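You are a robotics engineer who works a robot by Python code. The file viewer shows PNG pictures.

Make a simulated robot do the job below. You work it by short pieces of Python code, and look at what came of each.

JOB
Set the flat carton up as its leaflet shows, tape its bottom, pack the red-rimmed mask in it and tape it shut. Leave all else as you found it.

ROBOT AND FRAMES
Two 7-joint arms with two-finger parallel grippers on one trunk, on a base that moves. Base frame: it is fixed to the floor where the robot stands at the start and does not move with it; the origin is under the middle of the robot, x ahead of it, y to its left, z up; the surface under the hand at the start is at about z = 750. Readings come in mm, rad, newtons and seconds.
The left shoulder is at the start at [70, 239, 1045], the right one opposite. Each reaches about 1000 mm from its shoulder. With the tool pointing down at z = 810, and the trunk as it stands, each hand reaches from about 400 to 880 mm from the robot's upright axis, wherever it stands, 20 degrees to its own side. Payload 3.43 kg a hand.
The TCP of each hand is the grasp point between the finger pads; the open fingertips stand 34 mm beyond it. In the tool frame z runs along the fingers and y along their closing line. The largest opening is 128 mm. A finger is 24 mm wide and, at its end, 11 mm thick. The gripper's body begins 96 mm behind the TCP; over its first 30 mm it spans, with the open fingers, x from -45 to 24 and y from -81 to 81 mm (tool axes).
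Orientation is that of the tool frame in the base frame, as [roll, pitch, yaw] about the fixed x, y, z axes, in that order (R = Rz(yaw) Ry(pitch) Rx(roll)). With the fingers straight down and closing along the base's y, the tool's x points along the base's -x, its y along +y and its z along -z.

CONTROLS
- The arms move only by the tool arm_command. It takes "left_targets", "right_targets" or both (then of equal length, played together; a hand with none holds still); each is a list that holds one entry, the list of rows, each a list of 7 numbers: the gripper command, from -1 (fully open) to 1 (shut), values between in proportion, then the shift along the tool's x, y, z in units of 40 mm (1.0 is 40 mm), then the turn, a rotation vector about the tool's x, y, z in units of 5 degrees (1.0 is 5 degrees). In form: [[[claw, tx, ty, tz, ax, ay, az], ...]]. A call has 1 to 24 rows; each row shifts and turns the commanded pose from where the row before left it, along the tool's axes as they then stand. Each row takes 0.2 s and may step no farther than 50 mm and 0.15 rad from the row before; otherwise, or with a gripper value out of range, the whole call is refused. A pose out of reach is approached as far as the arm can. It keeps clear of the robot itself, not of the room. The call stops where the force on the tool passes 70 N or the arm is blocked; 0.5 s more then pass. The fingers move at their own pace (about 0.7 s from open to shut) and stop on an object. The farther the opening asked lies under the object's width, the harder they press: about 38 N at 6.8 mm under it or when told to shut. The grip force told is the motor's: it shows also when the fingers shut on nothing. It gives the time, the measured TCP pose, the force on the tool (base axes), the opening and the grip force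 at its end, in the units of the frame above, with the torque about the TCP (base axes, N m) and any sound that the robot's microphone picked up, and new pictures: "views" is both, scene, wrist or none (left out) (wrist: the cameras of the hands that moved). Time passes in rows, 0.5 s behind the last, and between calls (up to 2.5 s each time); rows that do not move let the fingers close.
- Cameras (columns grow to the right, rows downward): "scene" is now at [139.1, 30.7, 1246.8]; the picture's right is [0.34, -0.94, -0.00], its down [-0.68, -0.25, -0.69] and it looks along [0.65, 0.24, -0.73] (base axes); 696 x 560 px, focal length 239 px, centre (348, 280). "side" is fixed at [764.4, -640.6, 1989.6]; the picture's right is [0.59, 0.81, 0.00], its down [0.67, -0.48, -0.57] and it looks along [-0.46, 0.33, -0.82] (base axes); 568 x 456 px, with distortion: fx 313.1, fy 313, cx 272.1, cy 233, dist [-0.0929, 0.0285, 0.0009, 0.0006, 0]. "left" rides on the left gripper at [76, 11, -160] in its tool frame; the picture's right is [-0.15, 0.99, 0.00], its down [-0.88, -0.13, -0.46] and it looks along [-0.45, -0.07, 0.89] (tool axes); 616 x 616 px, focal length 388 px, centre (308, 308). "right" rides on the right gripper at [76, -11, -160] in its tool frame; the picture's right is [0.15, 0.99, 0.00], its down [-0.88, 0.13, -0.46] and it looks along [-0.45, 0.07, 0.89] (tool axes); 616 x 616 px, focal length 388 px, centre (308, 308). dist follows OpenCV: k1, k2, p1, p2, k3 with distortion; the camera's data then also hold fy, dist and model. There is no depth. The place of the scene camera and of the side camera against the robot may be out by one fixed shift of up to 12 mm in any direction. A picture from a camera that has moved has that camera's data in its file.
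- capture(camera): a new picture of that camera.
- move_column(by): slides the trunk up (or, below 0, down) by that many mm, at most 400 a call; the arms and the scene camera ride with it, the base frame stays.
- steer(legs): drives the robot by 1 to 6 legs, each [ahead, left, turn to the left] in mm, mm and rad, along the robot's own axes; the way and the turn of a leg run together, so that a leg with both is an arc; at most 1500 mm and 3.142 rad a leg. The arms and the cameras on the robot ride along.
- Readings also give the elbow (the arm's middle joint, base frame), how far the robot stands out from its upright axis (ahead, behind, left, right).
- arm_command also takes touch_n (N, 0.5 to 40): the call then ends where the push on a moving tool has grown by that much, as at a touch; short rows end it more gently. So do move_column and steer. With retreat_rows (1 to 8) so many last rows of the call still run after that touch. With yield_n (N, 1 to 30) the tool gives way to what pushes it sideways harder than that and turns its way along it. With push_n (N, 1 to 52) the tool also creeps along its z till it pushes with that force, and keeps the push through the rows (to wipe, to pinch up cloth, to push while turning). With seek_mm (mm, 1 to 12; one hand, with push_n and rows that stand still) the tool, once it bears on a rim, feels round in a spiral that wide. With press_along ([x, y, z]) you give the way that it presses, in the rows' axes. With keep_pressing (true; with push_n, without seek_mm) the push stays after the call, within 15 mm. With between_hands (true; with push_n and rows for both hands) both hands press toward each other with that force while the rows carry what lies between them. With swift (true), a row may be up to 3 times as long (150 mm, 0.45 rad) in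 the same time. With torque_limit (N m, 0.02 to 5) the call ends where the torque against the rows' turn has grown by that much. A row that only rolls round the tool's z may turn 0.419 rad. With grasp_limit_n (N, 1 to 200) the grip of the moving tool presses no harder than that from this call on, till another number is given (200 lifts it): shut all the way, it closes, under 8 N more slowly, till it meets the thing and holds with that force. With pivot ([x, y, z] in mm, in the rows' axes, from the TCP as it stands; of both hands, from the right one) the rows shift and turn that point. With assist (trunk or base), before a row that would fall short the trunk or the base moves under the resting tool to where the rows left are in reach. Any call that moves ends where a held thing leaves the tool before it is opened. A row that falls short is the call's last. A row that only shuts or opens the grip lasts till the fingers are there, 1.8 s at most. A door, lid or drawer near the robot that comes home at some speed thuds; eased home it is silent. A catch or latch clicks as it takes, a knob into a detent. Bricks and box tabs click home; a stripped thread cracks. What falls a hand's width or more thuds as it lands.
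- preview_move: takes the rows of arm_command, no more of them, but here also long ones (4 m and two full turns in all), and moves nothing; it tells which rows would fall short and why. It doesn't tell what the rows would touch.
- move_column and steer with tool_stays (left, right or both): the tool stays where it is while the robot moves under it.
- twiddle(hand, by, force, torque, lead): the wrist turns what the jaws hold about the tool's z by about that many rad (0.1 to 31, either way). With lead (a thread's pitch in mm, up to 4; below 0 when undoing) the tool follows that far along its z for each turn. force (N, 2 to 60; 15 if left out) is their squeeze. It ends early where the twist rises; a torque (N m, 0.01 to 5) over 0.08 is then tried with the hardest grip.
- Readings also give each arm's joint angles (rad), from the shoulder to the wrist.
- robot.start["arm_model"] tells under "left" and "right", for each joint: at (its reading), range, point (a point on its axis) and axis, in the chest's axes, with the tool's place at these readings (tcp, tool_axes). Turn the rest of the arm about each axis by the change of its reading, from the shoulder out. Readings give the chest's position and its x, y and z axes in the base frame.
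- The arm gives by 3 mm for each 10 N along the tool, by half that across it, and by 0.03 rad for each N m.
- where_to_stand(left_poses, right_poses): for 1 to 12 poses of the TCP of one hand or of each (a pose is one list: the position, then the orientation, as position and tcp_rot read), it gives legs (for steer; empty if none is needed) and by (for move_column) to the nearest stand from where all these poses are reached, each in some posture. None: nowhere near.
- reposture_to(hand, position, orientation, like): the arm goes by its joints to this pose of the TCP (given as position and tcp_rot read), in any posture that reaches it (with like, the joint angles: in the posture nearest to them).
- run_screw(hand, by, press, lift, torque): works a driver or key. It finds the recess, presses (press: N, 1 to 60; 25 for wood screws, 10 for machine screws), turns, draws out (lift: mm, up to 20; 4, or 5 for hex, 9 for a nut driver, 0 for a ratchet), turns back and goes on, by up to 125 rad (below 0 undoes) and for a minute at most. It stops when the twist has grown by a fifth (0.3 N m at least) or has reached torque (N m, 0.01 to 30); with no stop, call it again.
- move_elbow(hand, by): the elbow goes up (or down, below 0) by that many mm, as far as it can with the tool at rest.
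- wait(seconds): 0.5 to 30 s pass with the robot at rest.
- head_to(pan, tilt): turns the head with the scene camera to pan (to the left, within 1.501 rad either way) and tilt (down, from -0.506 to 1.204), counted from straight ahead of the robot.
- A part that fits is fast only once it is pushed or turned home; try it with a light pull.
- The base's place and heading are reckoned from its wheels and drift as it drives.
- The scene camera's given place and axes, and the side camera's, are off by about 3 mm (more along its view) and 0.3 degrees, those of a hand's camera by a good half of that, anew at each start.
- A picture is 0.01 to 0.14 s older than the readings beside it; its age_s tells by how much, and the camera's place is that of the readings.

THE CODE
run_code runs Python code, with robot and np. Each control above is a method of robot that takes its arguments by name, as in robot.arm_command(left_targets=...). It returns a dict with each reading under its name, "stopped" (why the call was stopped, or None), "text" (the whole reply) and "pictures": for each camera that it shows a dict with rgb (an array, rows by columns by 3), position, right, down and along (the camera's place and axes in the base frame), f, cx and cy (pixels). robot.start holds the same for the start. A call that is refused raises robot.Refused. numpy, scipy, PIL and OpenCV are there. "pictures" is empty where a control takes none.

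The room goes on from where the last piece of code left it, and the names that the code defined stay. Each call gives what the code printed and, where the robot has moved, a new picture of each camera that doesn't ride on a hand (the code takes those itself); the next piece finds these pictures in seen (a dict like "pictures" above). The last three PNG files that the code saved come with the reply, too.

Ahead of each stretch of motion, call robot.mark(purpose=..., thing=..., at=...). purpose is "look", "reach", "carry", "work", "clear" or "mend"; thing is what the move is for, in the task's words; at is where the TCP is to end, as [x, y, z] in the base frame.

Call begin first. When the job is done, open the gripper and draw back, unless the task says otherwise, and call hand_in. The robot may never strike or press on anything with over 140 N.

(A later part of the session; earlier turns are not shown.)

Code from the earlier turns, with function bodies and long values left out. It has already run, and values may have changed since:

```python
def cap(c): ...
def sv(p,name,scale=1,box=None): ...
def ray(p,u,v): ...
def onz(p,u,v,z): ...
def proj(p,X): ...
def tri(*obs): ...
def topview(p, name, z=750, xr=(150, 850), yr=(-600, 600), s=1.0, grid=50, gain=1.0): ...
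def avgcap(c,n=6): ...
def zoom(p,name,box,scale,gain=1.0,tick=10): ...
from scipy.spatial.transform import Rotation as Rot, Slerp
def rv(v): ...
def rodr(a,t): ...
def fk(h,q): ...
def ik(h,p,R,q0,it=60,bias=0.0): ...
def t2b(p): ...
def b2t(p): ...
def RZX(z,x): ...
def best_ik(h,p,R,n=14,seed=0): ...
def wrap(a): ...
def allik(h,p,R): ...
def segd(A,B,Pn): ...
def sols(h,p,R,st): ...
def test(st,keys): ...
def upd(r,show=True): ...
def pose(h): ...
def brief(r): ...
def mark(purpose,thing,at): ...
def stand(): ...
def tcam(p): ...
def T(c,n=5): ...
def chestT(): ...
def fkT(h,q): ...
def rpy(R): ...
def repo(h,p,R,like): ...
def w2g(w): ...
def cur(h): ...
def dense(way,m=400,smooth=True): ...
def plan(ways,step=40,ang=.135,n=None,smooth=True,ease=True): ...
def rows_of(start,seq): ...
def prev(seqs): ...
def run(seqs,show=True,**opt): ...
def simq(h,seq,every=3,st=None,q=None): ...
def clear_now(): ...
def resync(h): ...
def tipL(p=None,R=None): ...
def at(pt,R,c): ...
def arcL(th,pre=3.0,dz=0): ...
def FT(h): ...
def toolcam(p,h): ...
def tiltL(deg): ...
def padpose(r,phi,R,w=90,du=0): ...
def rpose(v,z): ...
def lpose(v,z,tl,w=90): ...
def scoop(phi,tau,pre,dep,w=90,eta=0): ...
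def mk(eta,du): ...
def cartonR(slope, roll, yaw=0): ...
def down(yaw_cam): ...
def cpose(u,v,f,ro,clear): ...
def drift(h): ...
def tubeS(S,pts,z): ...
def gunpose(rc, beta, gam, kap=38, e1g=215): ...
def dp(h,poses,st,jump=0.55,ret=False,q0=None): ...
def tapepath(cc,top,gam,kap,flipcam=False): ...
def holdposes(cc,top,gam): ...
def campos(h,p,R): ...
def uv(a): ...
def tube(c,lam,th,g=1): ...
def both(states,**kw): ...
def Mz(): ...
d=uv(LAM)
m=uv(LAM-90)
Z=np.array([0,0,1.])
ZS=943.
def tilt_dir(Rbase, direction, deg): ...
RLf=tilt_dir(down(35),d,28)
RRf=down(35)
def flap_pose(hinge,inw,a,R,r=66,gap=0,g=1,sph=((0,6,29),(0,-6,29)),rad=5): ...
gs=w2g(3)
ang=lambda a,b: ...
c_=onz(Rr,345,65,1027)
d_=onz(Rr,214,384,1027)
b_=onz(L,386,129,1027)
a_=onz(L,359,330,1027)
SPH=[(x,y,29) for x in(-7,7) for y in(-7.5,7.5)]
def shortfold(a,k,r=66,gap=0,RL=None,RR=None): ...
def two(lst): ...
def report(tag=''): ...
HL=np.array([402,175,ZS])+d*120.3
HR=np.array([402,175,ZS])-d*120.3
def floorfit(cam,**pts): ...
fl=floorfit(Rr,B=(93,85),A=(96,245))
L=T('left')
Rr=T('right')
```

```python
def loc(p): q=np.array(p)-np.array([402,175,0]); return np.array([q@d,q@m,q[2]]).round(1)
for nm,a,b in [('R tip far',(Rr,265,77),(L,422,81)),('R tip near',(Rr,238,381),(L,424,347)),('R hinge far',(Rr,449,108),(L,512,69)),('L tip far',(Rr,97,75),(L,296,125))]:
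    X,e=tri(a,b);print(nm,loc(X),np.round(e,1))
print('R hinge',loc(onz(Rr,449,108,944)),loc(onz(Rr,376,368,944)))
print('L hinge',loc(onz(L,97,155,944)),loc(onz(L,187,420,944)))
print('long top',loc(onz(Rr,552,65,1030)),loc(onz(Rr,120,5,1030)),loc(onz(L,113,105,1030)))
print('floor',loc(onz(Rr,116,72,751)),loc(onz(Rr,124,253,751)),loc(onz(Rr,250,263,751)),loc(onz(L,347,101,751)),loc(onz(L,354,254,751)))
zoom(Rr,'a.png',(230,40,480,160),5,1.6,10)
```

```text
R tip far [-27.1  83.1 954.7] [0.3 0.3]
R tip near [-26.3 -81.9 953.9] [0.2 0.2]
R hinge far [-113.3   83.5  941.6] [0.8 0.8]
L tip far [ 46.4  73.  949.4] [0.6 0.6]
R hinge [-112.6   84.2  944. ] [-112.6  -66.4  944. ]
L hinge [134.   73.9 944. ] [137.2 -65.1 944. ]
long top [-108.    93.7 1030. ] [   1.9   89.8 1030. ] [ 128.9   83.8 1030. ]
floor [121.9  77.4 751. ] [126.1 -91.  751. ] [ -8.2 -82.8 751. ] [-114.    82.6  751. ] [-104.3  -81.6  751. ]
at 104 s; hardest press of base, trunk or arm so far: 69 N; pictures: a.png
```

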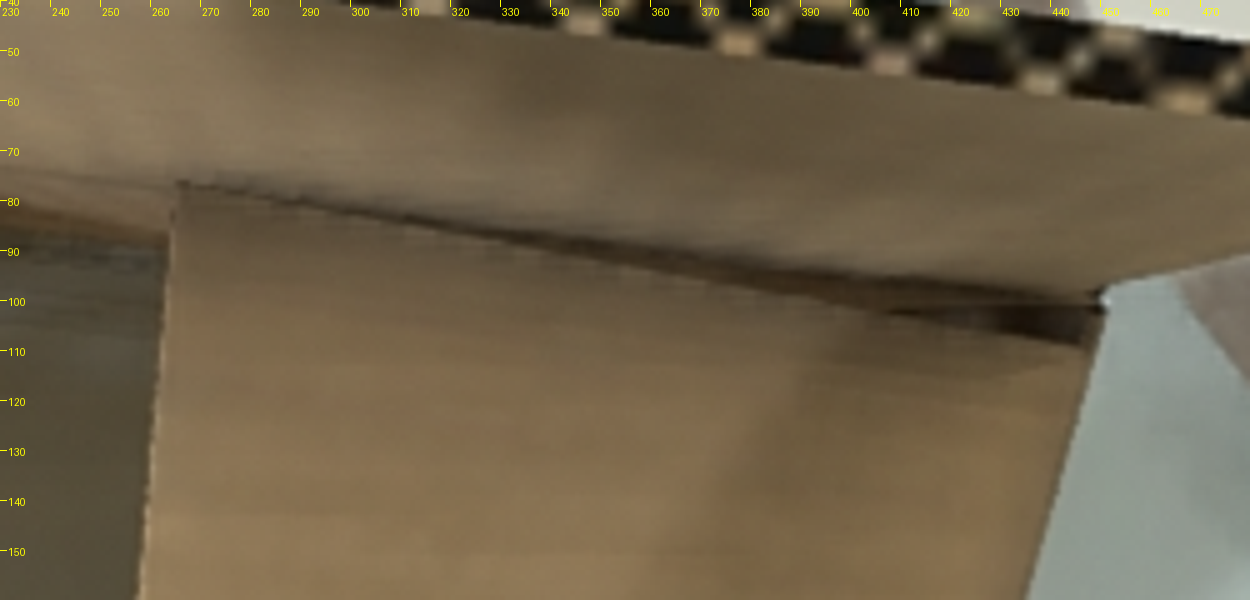

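```python
BC=np.array([402,175,0])+d*10.5
HL=BC+d*120.3+Z*ZS;HR=BC-d*120.3+Z*ZS
def sf2(a,rl,rr,tl,side=8,gap=0):
    return (flap_pose(HL+m*(side-2),-d,a,tilt_dir(down(35),d,tl),rl,gap,gs,SPH),flap_pose(HR-m*(side-1),d,a,RRf,rr,gap,gs,SPH))
print(loc(cur('left')[0]),loc(sf2(88,74,54,28,2)[0][0]),loc(cur('right')[0]),loc(sf2(88,74,54,28,1)[1][0]))
r=run(two([sf2(88,72,54,28,5),sf2(90,69,54,28,8),sf2(97,67,54,27),sf2(105,65,54,25),sf2(113,63,54,23),sf2(121,61,54,20)]),show=False); report(121)
L=T('left');Rr=T('right');zoom(L,'a.png',(0,0,616,460),1.8,1.5,20);zoom(Rr,'b.png',(0,0,616,460),1.8,1.3,20)
```

```text
[ 70.3  -0.  982.1] [ 70.9  -0.  982.5] [-56.6   0.  982.5] [-56.1  -0.  982.1]
121 left in 63 up -18 side 4 | F in 2.4 up 1.6 side 0.2 || right in 51 up -14 side -8 | F in -0.4 up 5.9 side 0.8
at 106 s; hardest press of base, trunk or arm so far: 69 N; pictures: scene, side, a.png, b.png
```

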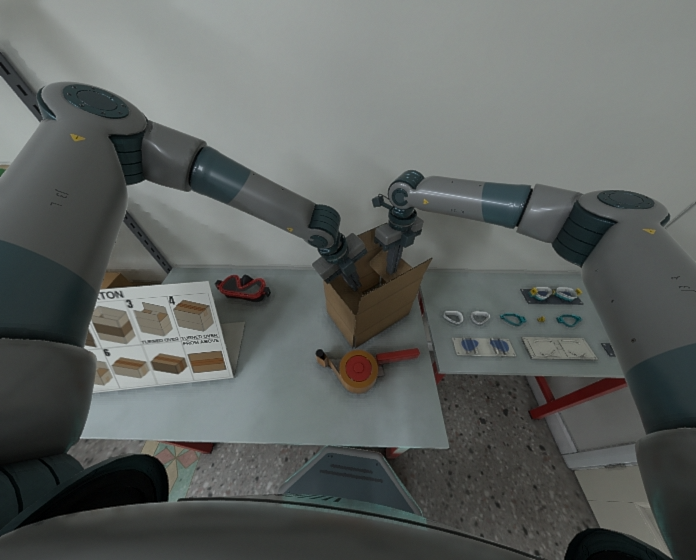

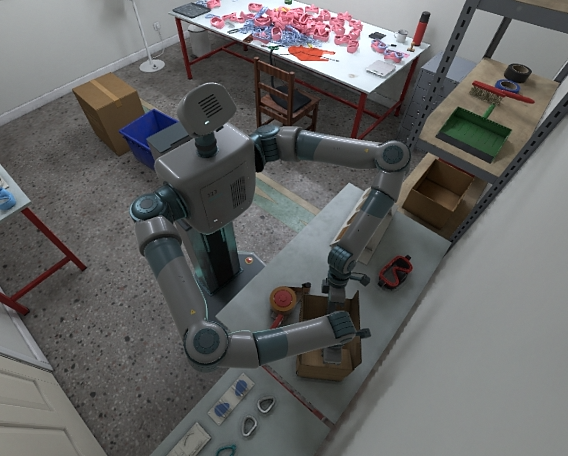

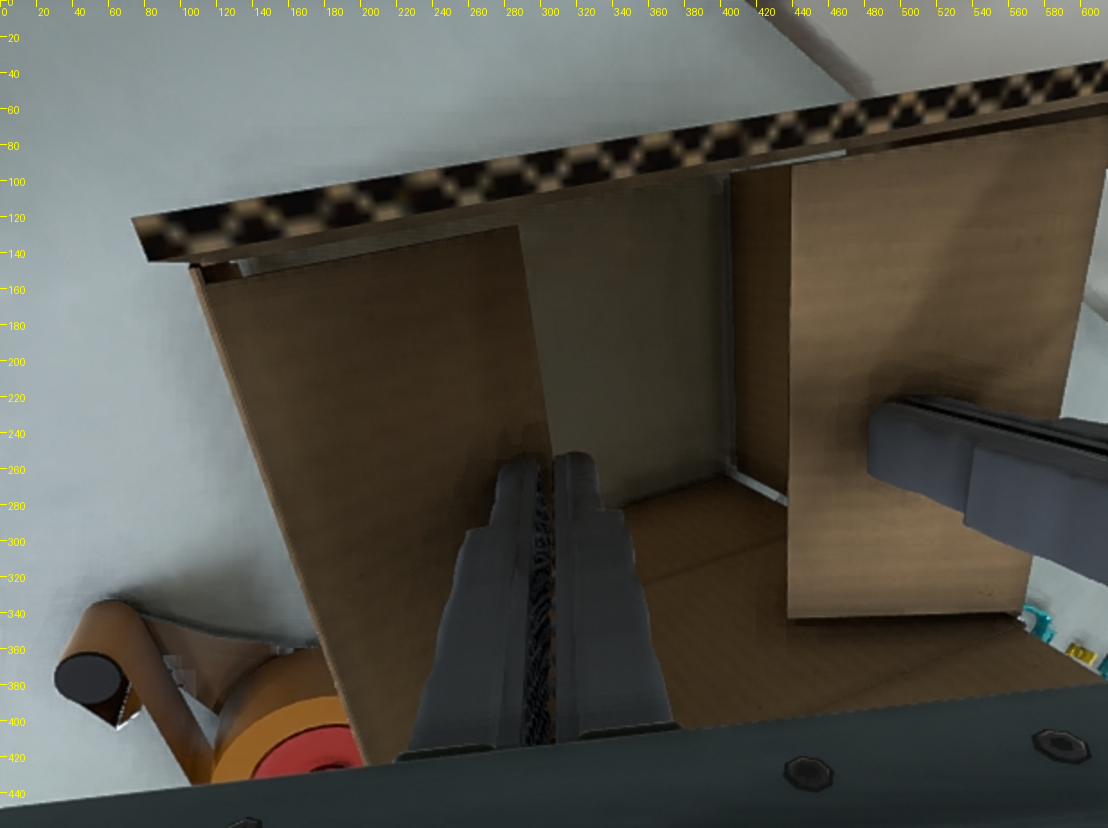

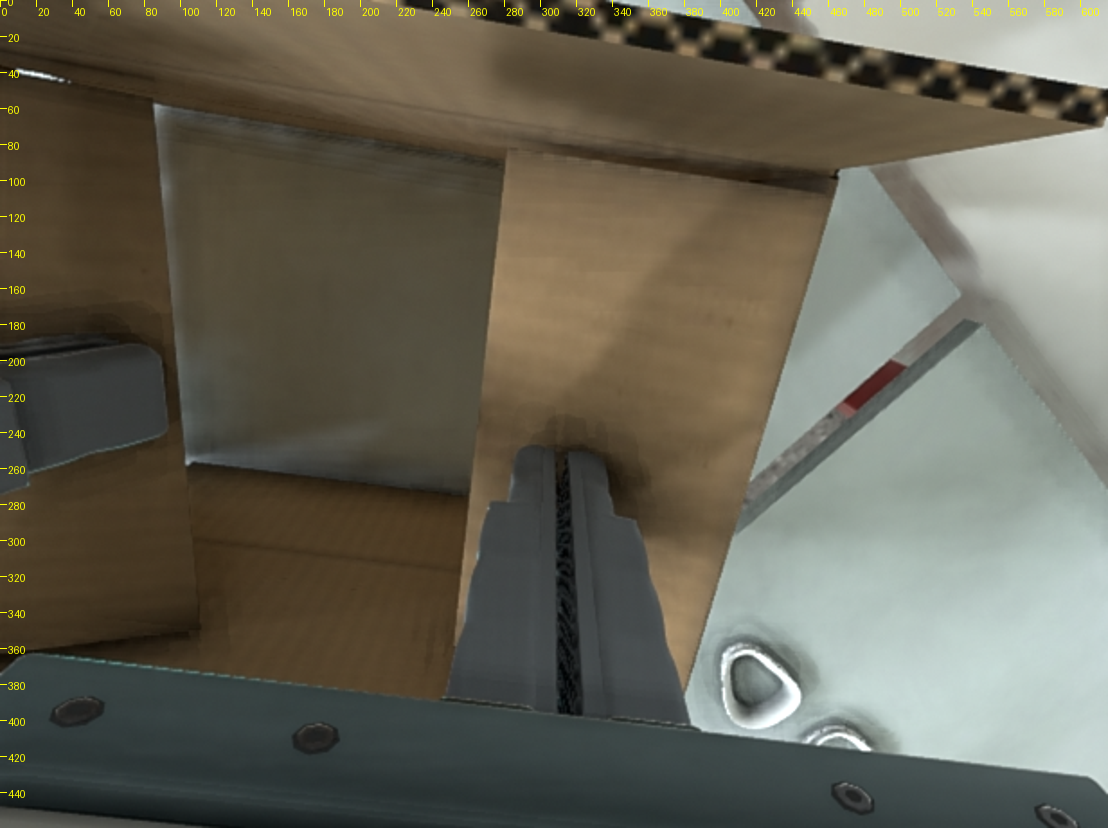

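```python
r=run(two([sf2(112,60,55,20,6),sf2(100,58,56,20,4),sf2(88,58,57,21,2),sf2(76,58,58,22,2),sf2(66,60,60,23,2)]),show=False); report(66)
L=T('left');Rr=T('right');zoom(L,'a.png',(0,0,616,460),1.8,1.5,20);zoom(Rr,'b.png',(0,0,616,460),1.8,1.3,20)
zoom(T('scene'),'c.png',(260,140,500,380),4.5,1.4,10)
```

```text
66 left in 52 up 33 side 1 | F in 0.4 up 1.2 side -1.2 || right in 49 up 33 side -3 | F in -0.5 up 0.2 side 1.2
at 108 s; hardest press of base, trunk or arm so far: 69 N; pictures: scene, side, a.png, b.png, c.png
```

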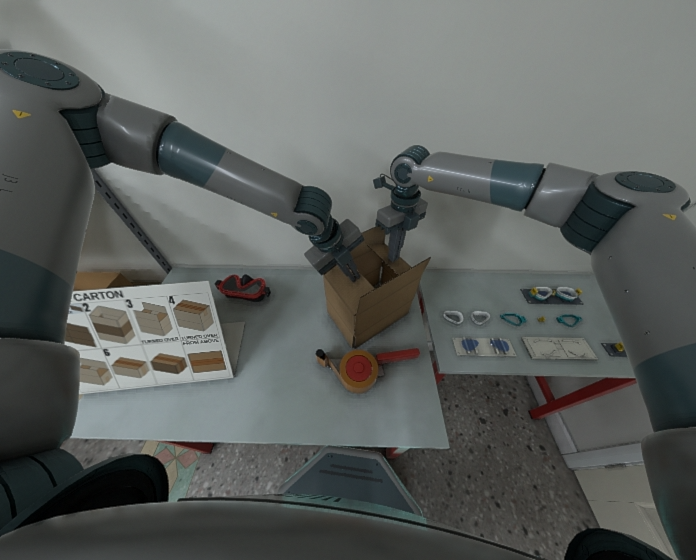

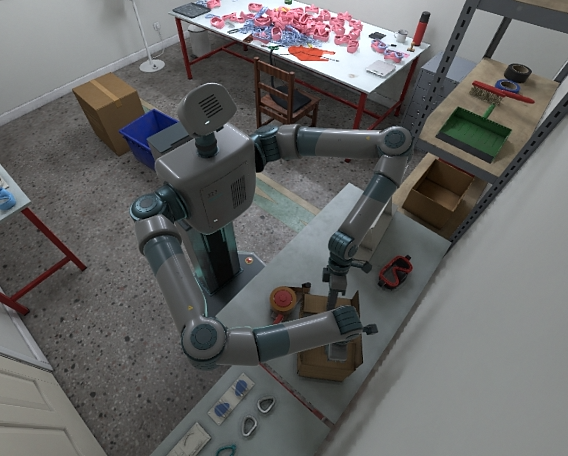

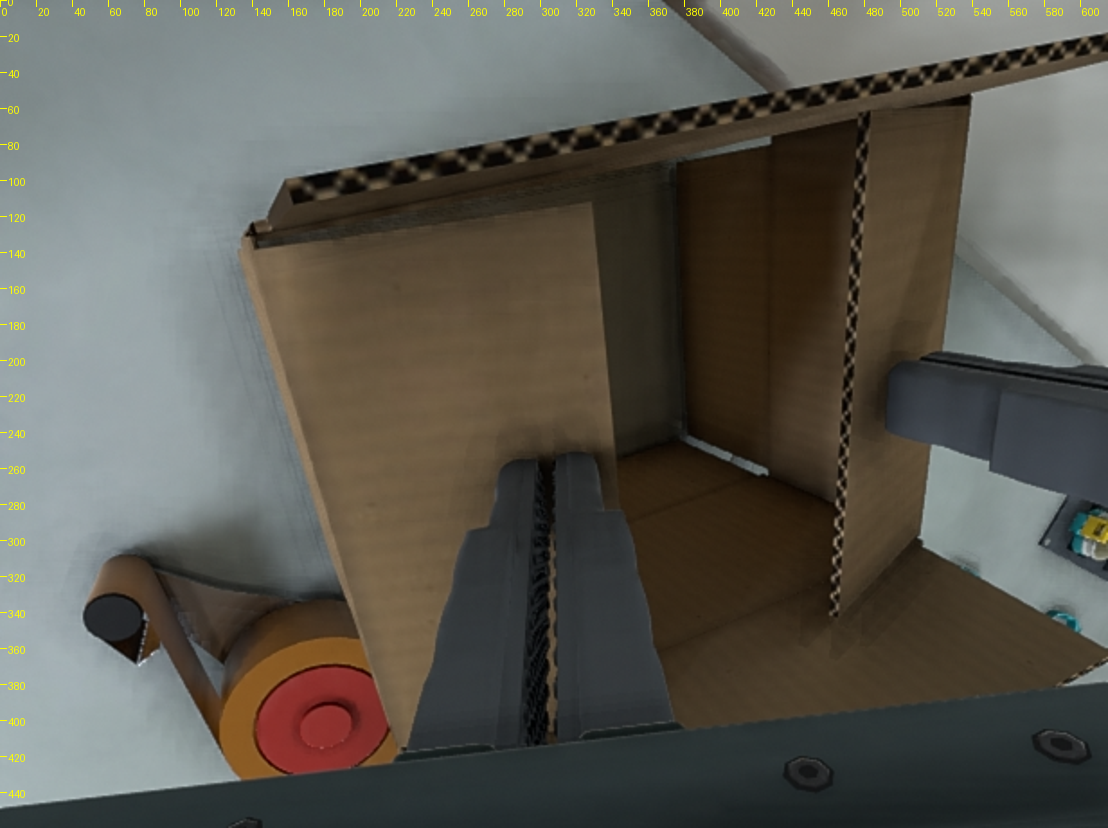

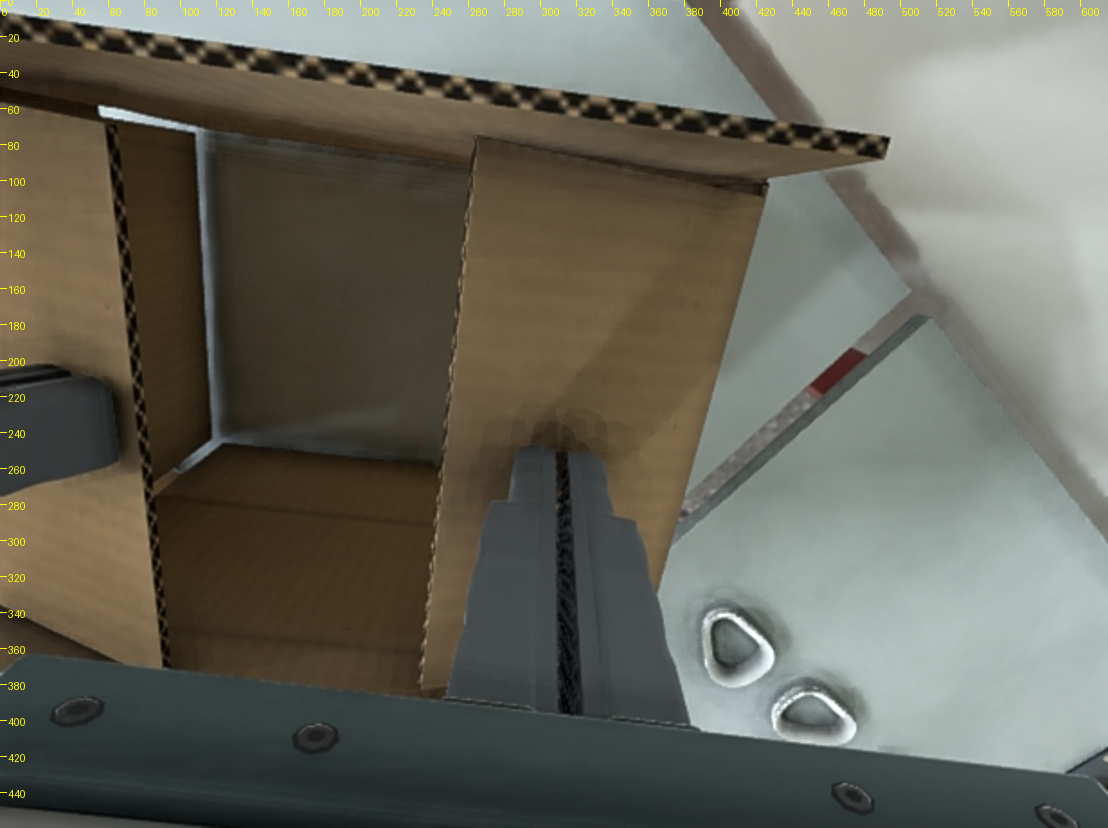

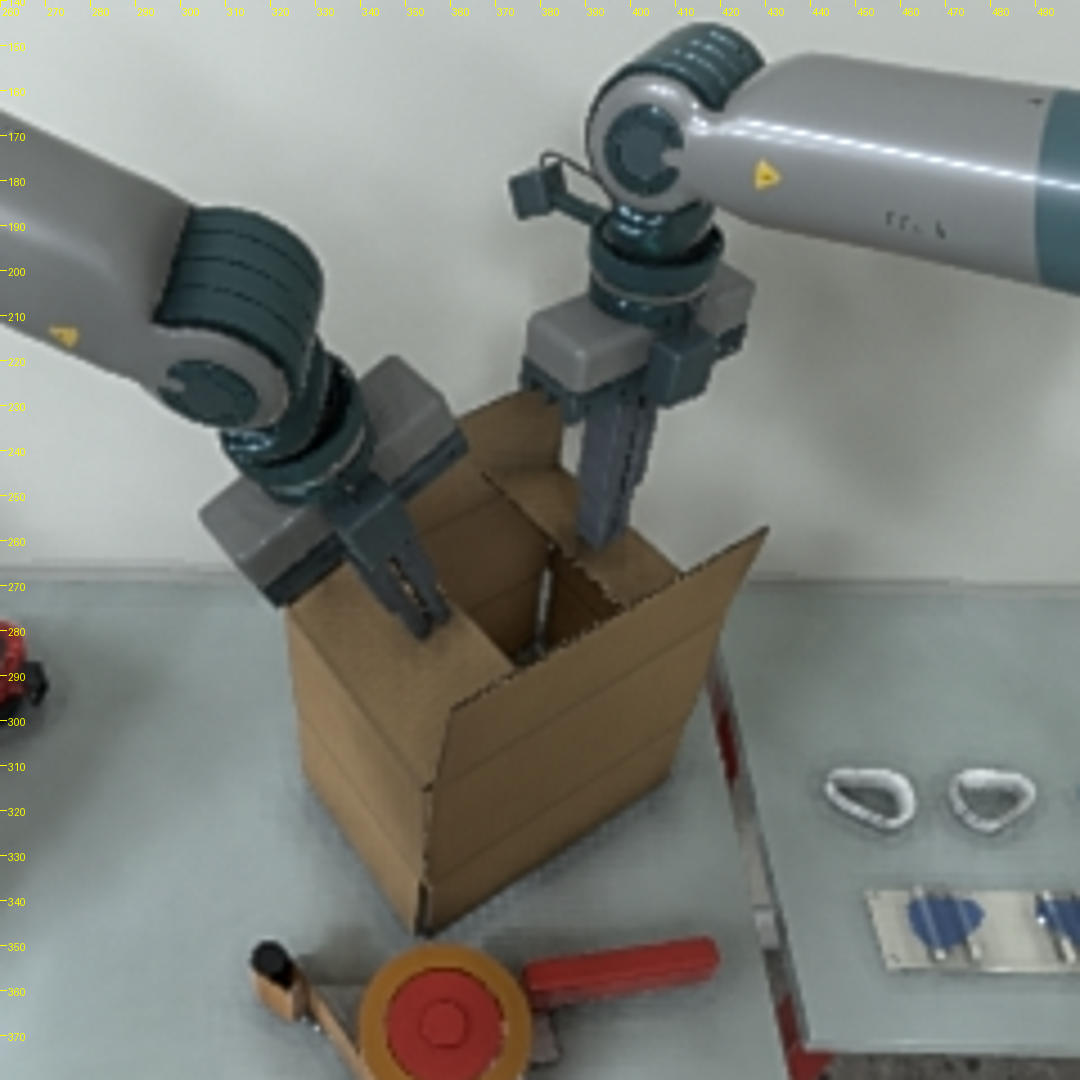

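```python
BC=BC+d*2; HL=BC+d*120.3+Z*ZS;HR=BC-d*120.3+Z*ZS
r=run(two([sf2(78,58,57,23,3),sf2(88,57,56,23,6),sf2(98,56,55,22,6),sf2(110,55,54,21,5),sf2(122,54,53,19,4),sf2(133,53,52,17,4),sf2(142,52,51,15,4),sf2(149,51,50,14,4)]),show=False); report(149)
L=T('left');Rr=T('right');zoom(L,'a.png',(0,0,616,460),1.8,1.8,20);zoom(Rr,'b.png',(0,0,616,460),1.8,1.5,20)
```

```text
149 left in 40 up -36 side 1 | F in 1.4 up 4.2 side 1.0 || right in 37 up -33 side -3 | F in 2.3 up 4.1 side -0.2
at 110 s; hardest press of base, trunk or arm so far: 69 N; pictures: scene, side, a.png, b.png
```

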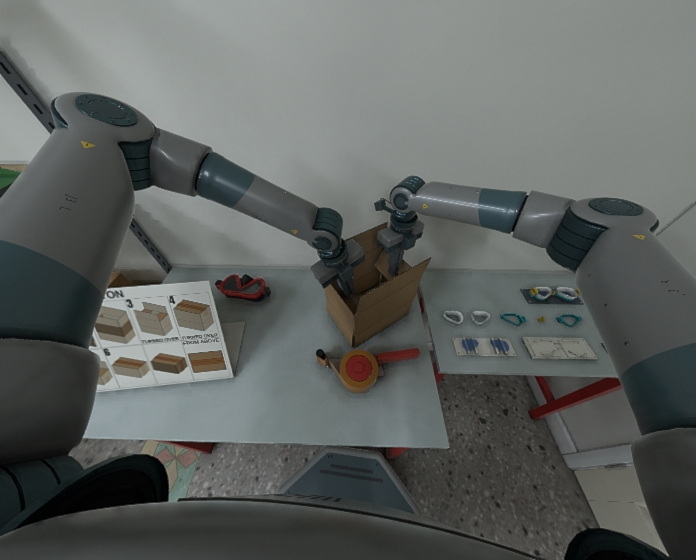

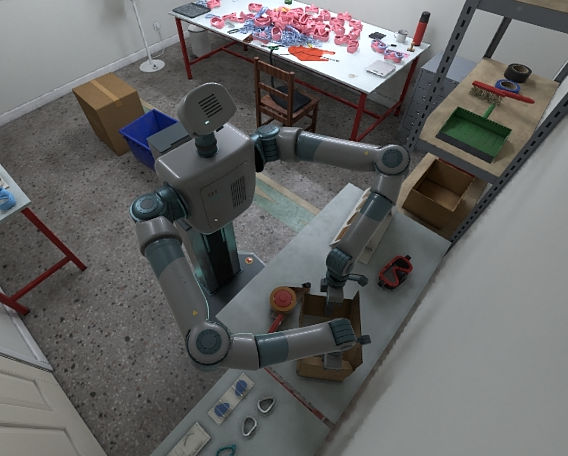

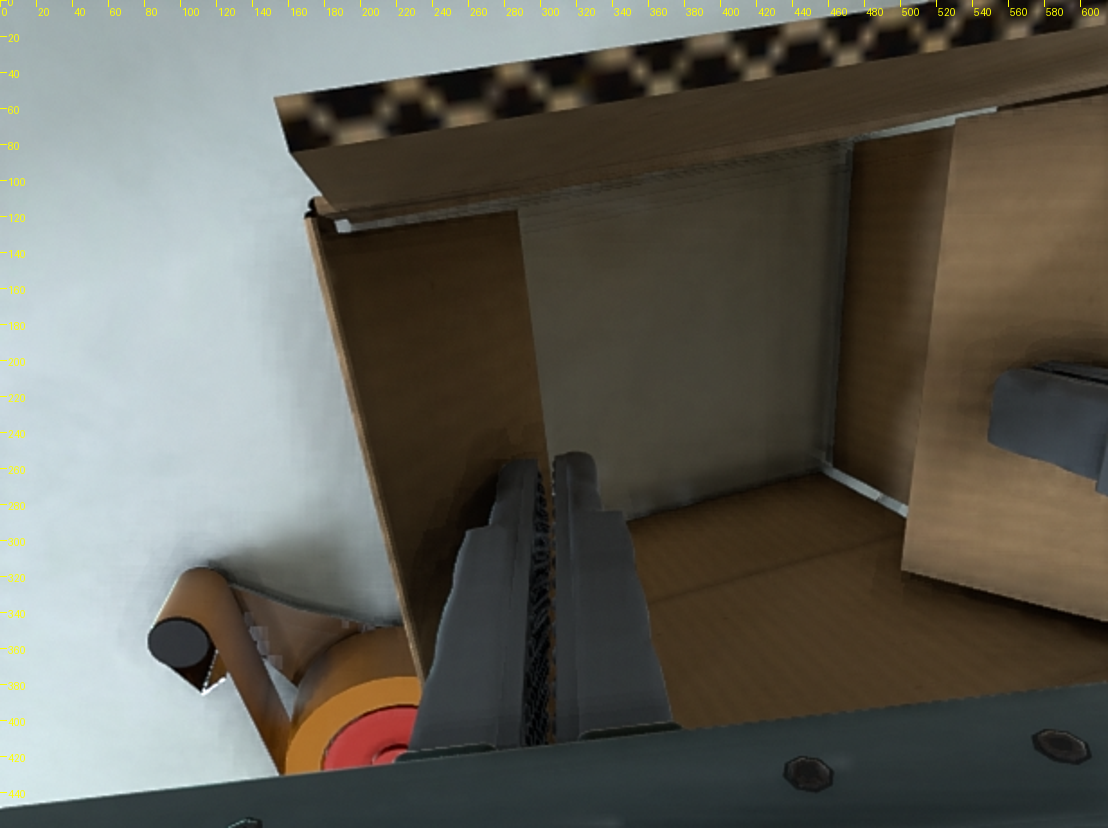

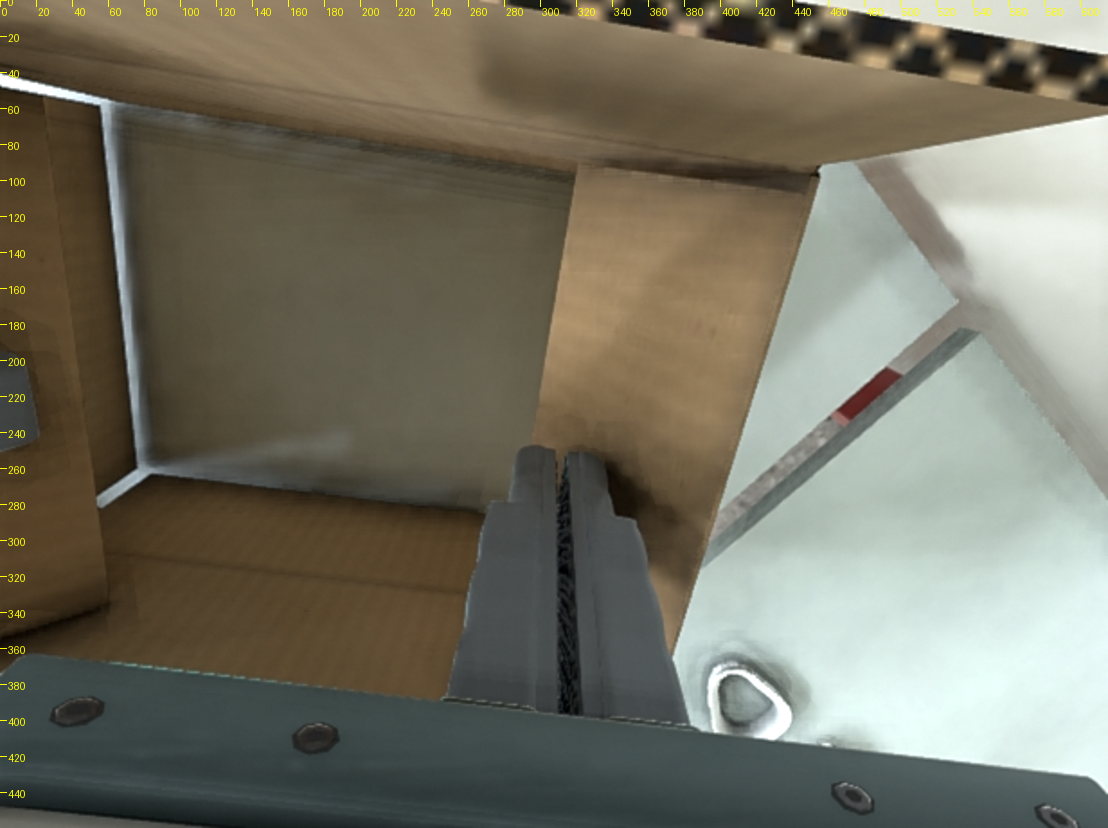

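```python
def fang(X,H,inw): t=X-H; return round(float(np.degrees(np.arctan2(t@inw,t[2]))),1),round(float(np.hypot(t@inw,t[2])),1)
X,e=tri((Rr,321,90),(L,531,65));print('right flap',loc(X),fang(X,HR,d),e)
X,e=tri((Rr,24,53),(L,288,116));print('left flap',loc(X),fang(X,HL,-d),e)
r=run(two([sf2(138,52,51,15,4),sf2(122,53,52,16,4),sf2(104,54,53,17,3),sf2(86,55,54,18,2),sf2(68,58,58,19,2)]),show=False); report(68)
L=T('left');Rr=T('right');zoom(L,'a.png',(0,0,616,460),1.8,1.8,20);zoom(Rr,'b.png',(0,0,616,460),1.8,1.5,20)
zoom(T('scene'),'c.png',(260,140,500,380),4.5,1.4,10)
```

```text
right flap [-63.5  82.7 871.7] (148.1, 84.0) [0.08914822378437479, 0.08914822378451055]
left flap [ 82.5  77.2 874.2] (143.8, 85.3) [0.271064191616082, 0.2710641916160687]
68 left in 51 up 29 side -1 | F in 0.7 up -0.8 side 0.5 || right in 50 up 34 side -2 | F in -0.4 up 0.2 side 0.4
at 111 s; hardest press of base, trunk or arm so far: 69 N; pictures: scene, side, a.png, b.png, c.png
```

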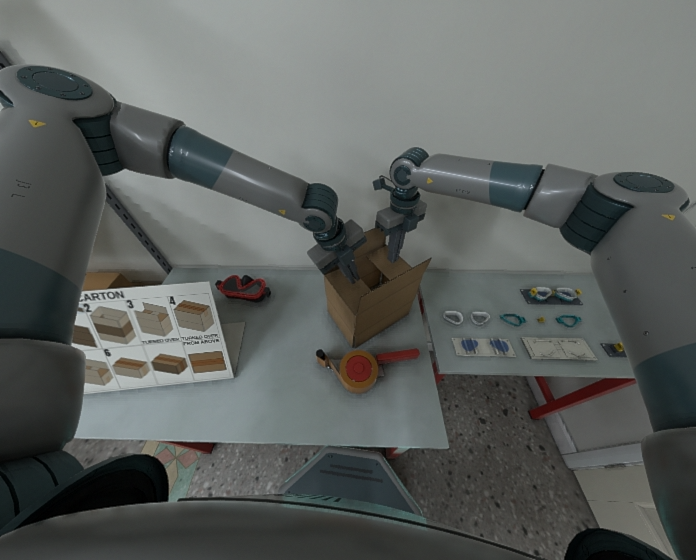

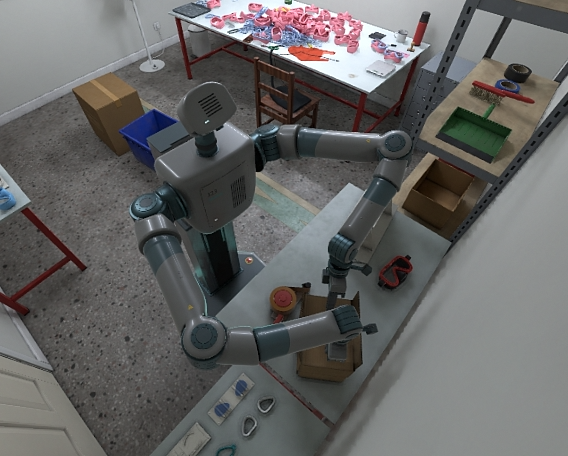

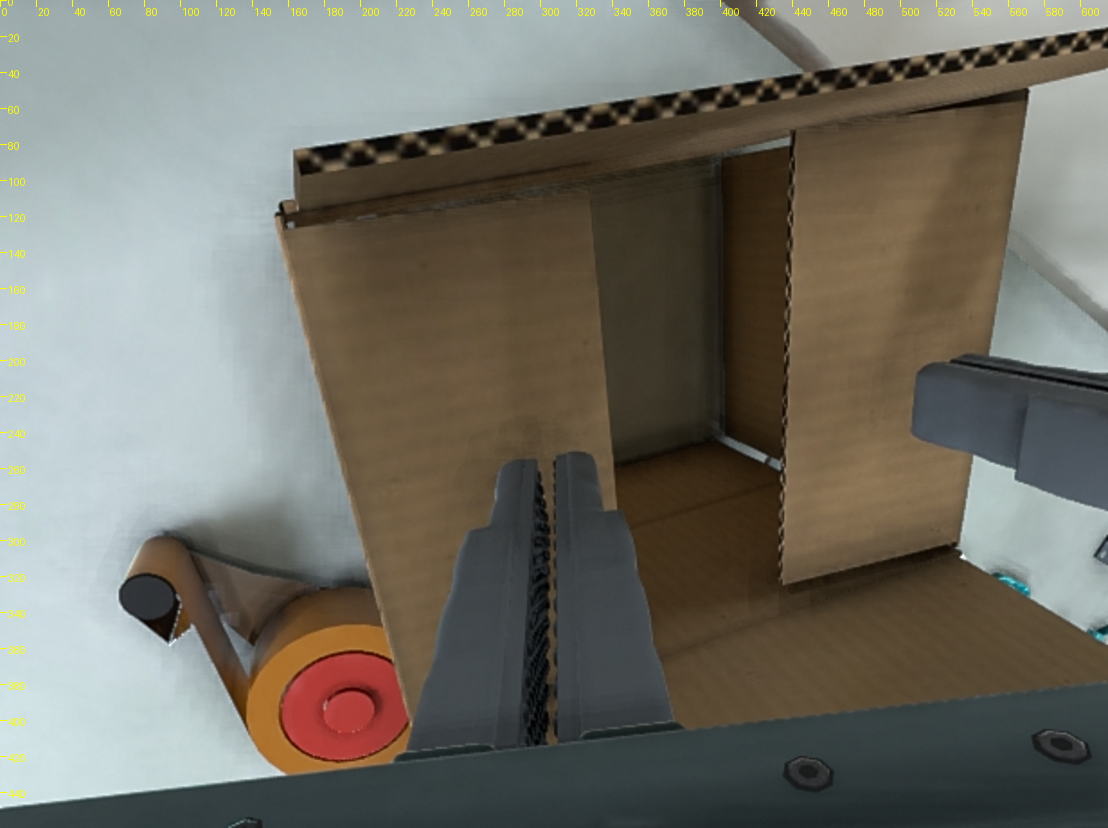

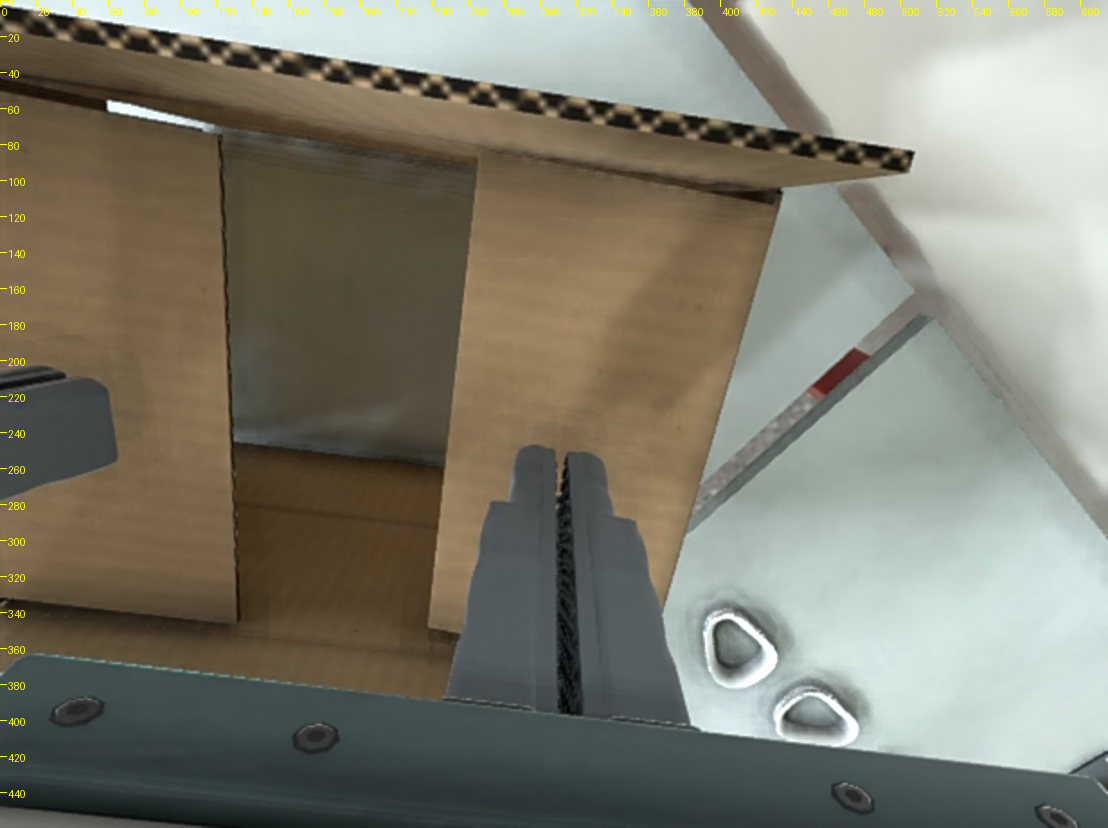

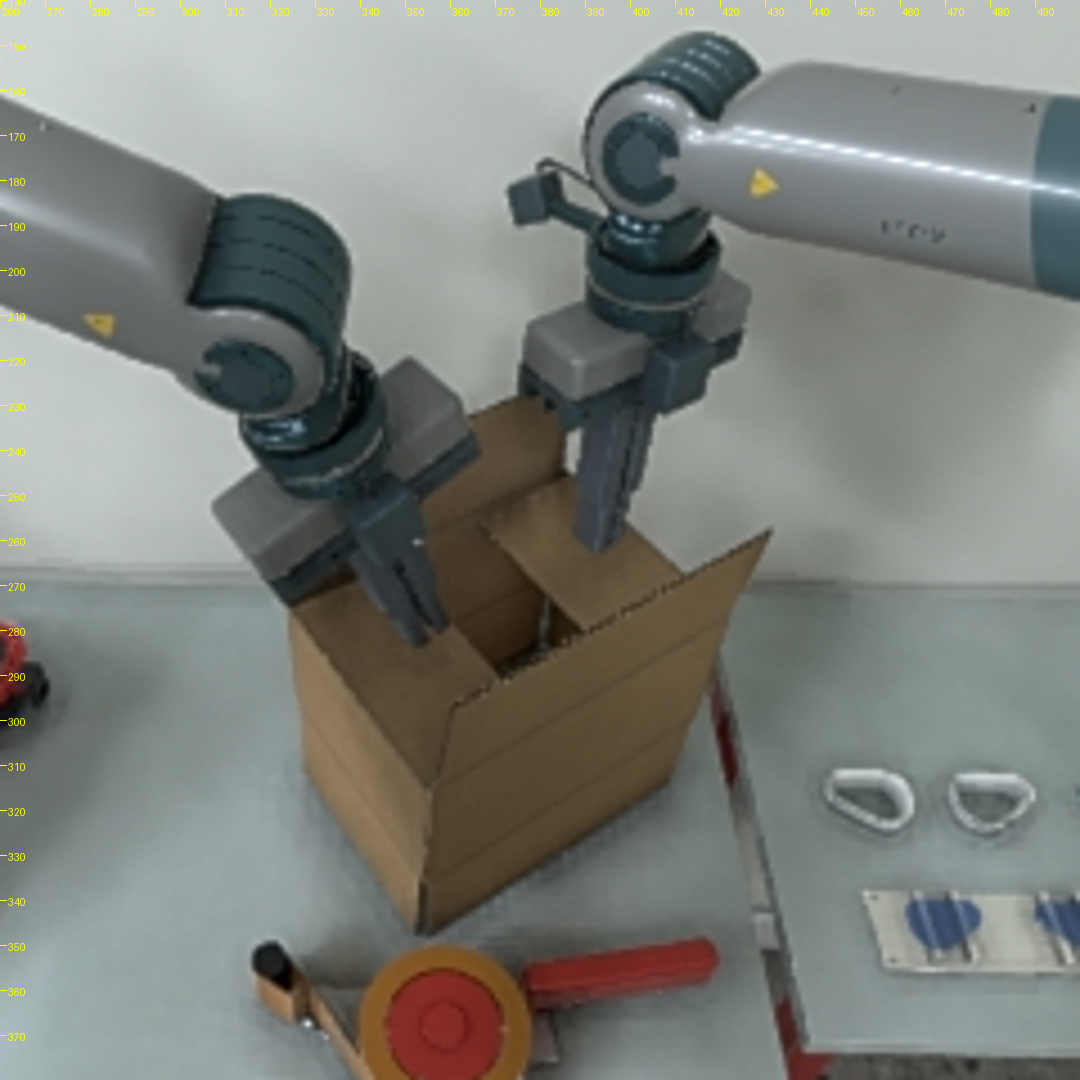

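```python
for nm,a,b,H,i in [('R far',(Rr,266,83),(L,441,72),HR,d),('R near',(Rr,238,349),(L,436,324),HR,d),('L far',(Rr,121,75),(L,327,106),HL,-d)]:
    X,e=tri(a,b);print(nm,loc(X),fang(X,H,i),np.round(e,1))
print('C corner',loc(tri((Rr,434,104),(L,571,49))[0]))
print('R hinge',loc(onz(Rr,434,112,944)),loc(onz(Rr,370,336,944)),loc(onz(L,569,57,944)),loc(onz(L,533,302,944)))
print('L hinge',loc(onz(L,155,127,944)),loc(onz(L,227,398,944)))
print('far long top',loc(onz(Rr,507,89,1031)),loc(onz(Rr,0,8,1031)),loc(onz(L,165,90,1031)),loc(onz(L,614,22,1031)))
print('near crease',loc(onz(L,533,306,947)),loc(onz(L,375,358,947)),loc(onz(Rr,140,362,947)),loc(onz(Rr,240,369,947)))
print('floor near',loc(onz(Rr,131,246,751)),loc(onz(Rr,246,258,751)),loc(onz(L,345,258,751)),loc(onz(L,398,246,751)))
S=T('scene'); print('near top',loc(onz(S,361,297,1031)+[7,-3,0]),loc(onz(S,431,258,1031)+[7,-3,0]))
```

```text
R far [-24.8  82.6 934.9] (95.6, 83.4) [0.1 0.1]
R near [-21.2 -81.6 936.2] (94.5, 86.9) [0.4 0.4]
L far [ 47.5  75.1 937.1] (93.9, 85.5) [0.1 0.1]
C corner [-110.6   84.8  942.9]
R hinge [-111.3   82.   944. ] [-108.2  -52.8  944. ] [-108.5   80.   944. ] [-105.6  -85.5  944. ]
L hinge [135.6  78.  944. ] [140.5 -80.6 944. ]
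far long top [-106.    88.1 1031. ] [  40.3   86.2 1031. ] [ 129.7   84.9 1031. ] [ -26.4   86.5 1031. ]
near crease [-102.7  -87.   947. ] [ 36.3 -85.8 947. ] [ 42.7 -94.  947. ] [-24.9 -90.  947. ]
floor near [126.  -88.6 751. ] [ -1. -84. 751.] [-28.4 -85.3 751. ] [-99.1 -87.9 751. ]
near top [ 133.3 -100.7 1031. ] [ -92.6  -98.1 1031. ]
at 111 s; hardest press of base, trunk or arm so far: 69 N; pictures: none, as the robot has not moved
```

```python
BC=np.array([391.8,185,0]); LAM=126.; d=uv(LAM); m=uv(LAM-90)
GUN=dict(roller=np.array([205.7,338.5,778.]),ang=-80.7)  # handle direction (deg from +u)
def pickpose(kap,e1g=215,dz=0):
    e1=uv(GUN['ang']); e2=uv(GUN['ang']-90); k=np.radians(kap)
    return GUN['roller']+e1*e1g+e2*29+Z*(8+dz), RZX(-np.cos(k)*Z-np.sin(k)*e1,-e1)
print(pickpose(30))
def interp(ps,per=.25):
    out=[ps[0]]
    for a,b in zip(ps[:-1],ps[1:]):
        n=int(np.ceil(max(np.linalg.norm(a[0]-b[0])/70,Rot.from_matrix(a[1].T@b[1]).magnitude()/per))); sl=Slerp([0,1],Rot.from_matrix([a[1],b[1]]))
        out+=[(a[0]+(b[0]-a[0])*s,sl(s).as_matrix()) for s in np.linspace(0,1,n+1)[1:]]
    return out
s0=stand()
for fc in (False,True):
  for kap in (20,30,40):
    row=[]
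    for cz in (1380,1460):
      for top in (950,866):
        st=(*s0[:3],cz); tp=tapepath(BC[:2],top,54,kap,fc); pk=pickpose(kap)
        if fc: pk=(pk[0],pk[1]@rv([0,0,np.pi]))
        full=interp([pk,(pk[0]+[0,-40,200],pk[1]),(tp[0][0]+[-60,-60,30],tp[0][1])]+tp)
        row.append('%.2f(%.2f)'%(dp('right',full,st,.7),dp('right',interp(tp),st,.7)))
    print(fc,kap,row)
st=(*s0[:3],1440);tp=tapepath(BC[:2],950,54,30);pk=pickpose(30)
full=interp([pk,(pk[0]+[0,-40,200],pk[1]),(tp[0][0]+[-60,-60,30],tp[0][1])]+tp)
mg,path=dp('right',full,st,.7,True);print(mg)
for (p,R),q in zip(full,path): print(p.round(),np.round(R[:,2],2).tolist(),np.round(q,2).tolist())
```

```text
(array([211.8, 121.6, 786. ]), array([[-0.1,  1. , -0.1],
       [ 0.9,  0.2,  0.5],
       [ 0.5,  0. , -0.9]]))
False 20 ['0.20(0.20)', '0.33(0.33)', '0.32(0.32)', '0.45(0.49)']
False 30 ['0.21(0.21)', '0.32(0.32)', '0.31(0.31)', '0.41(0.41)']
False 40 ['0.17(0.17)', '0.28(0.28)', '0.27(0.27)', '0.33(0.33)']
True 20 ['0.20(0.20)', '0.30(0.33)', '0.30(0.32)', '0.39(0.42)']
True 30 ['0.13(0.13)', '0.16(0.22)', '0.17(0.21)', '0.24(0.25)']
True 40 ['0.01(0.01)', '0.14(0.14)', '0.13(0.13)', '0.10(0.10)']
0.28242022637225045
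[212. 122. 786.] [-0.08, 0.49, -0.87] [0.61, 0.56, -1.35, 1.48, 1.28, -0.9, 2.03]
[212. 108. 853.] [-0.08, 0.49, -0.87] [0.51, 0.61, -1.09, 1.67, 1.19, -1.14, 2.09]
[212.  95. 919.] [-0.08, 0.49, -0.87] [0.48, 0.64, -0.93, 1.83, 1.19, -1.31, 2.15]
[212.  82. 986.] [-0.08, 0.49, -0.87] [0.54, 0.69, -0.87, 1.96, 1.26, -1.41, 2.24]
[ 234.   70. 1001.] [0.0, 0.44, -0.9] [0.57, 0.7, -0.87, 1.99, 1.19, -1.43, 2.08]
[ 257.   58. 1017.] [0.09, 0.39, -0.91] [0.6, 0.7, -0.86, 2.01, 1.11, -1.44, 1.92]
[ 280.   46. 1032.] [0.19, 0.36, -0.91] [0.55, 0.67, -0.74, 2.04, 1.01, -1.49, 1.7]
[ 303.   35. 1047.] [0.3, 0.35, -0.89] [0.5, 0.63, -0.63, 2.05, 0.92, -1.51, 1.45]
[ 325.   23. 1062.] [0.39, 0.35, -0.85] [0.45, 0.59, -0.52, 2.05, 0.85, -1.5, 1.18]
[ 348.   11. 1078.] [0.48, 0.37, -0.8] [0.49, 0.66, -0.56, 2.04, 0.86, -1.35, 1.0]
[ 371.   -0. 1093.] [0.55, 0.4, -0.73] [0.52, 0.73, -0.61, 2.01, 0.88, -1.17, 0.81]
[ 393.  -12. 1108.] [0.61, 0.44, -0.66] [0.56, 0.8, -0.67, 1.97, 0.94, -0.99, 0.58]
[ 416.  -24. 1124.] [0.65, 0.5, -0.58] [0.69, 0.9, -0.86, 1.89, 1.06, -0.73, 0.37]
[ 439.  -36. 1139.] [0.66, 0.57, -0.5] [0.88, 0.97, -1.1, 1.8, 1.29, -0.48, 0.04]
[ 469.   -6. 1124.] [0.66, 0.57, -0.5] [0.94, 0.88, -1.19, 1.71, 1.24, -0.45, 0.09]
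[ 499.   24. 1109.] [0.66, 0.57, -0.5] [0.99, 0.78, -1.26, 1.61, 1.21, -0.42, 0.11]
[ 486.   42. 1164.] [0.69, 0.52, -0.5] [1.08, 0.81, -1.29, 1.77, 0.93, -0.53, 0.39]
[ 454.   86. 1179.] [0.73, 0.47, -0.5] [0.94, 0.73, -1.11, 1.95, 0.64, -0.79, 0.46]
[ 428.  122. 1178.] [0.76, 0.43, -0.49] [0.87, 0.66, -1.07, 2.05, 0.47, -0.95, 0.48]
[ 402.  157. 1177.] [0.78, 0.4, -0.48] [0.88, 0.6, -1.15, 2.13, 0.31, -1.08, 0.55]
[ 372.  199. 1171.] [0.81, 0.36, -0.46] [0.89, 0.51, -1.27, 2.2, 0.13, -1.23, 0.61]
[ 341.  241. 1165.] [0.84, 0.32, -0.44] [0.77, 0.37, -1.24, 2.23, -0.03, -1.4, 0.46]
[ 313.  279. 1157.] [0.86, 0.29, -0.42] [0.78, 0.28, -1.37, 2.23, -0.17, -1.52, 0.47]
[ 286.  317. 1149.] [0.88, 0.26, -0.39] [0.79, 0.17, -1.49, 2.2, -0.28, -1.63, 0.47]
[ 261.  352. 1141.] [0.9, 0.24, -0.37] [0.73, 0.08, -1.53, 2.15, -0.4, -1.69, 0.39]
[ 236.  386. 1132.] [0.91, 0.22, -0.35] [0.66, -0.02, -1.57, 2.08, -0.52, -1.72, 0.32]
[ 224.  402. 1105.] [0.92, 0.21, -0.33] [0.63, -0.04, -1.64, 2.0, -0.58, -1.71, 0.35]
[ 224.  402. 1065.] [0.92, 0.21, -0.33] [0.6, -0.02, -1.68, 1.93, -0.61, -1.64, 0.42]
[ 245.  374. 1089.] [0.87, 0.27, -0.4] [0.62, 0.07, -1.55, 2.06, -0.45, -1.57, 0.49]
[ 267.  343. 1103.] [0.82, 0.34, -0.46] [0.62, 0.17, -1.41, 2.14, -0.28, -1.47, 0.56]
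at 111 s; hardest press of base, trunk or arm so far: 69 N; pictures: none, as the robot has not moved
```

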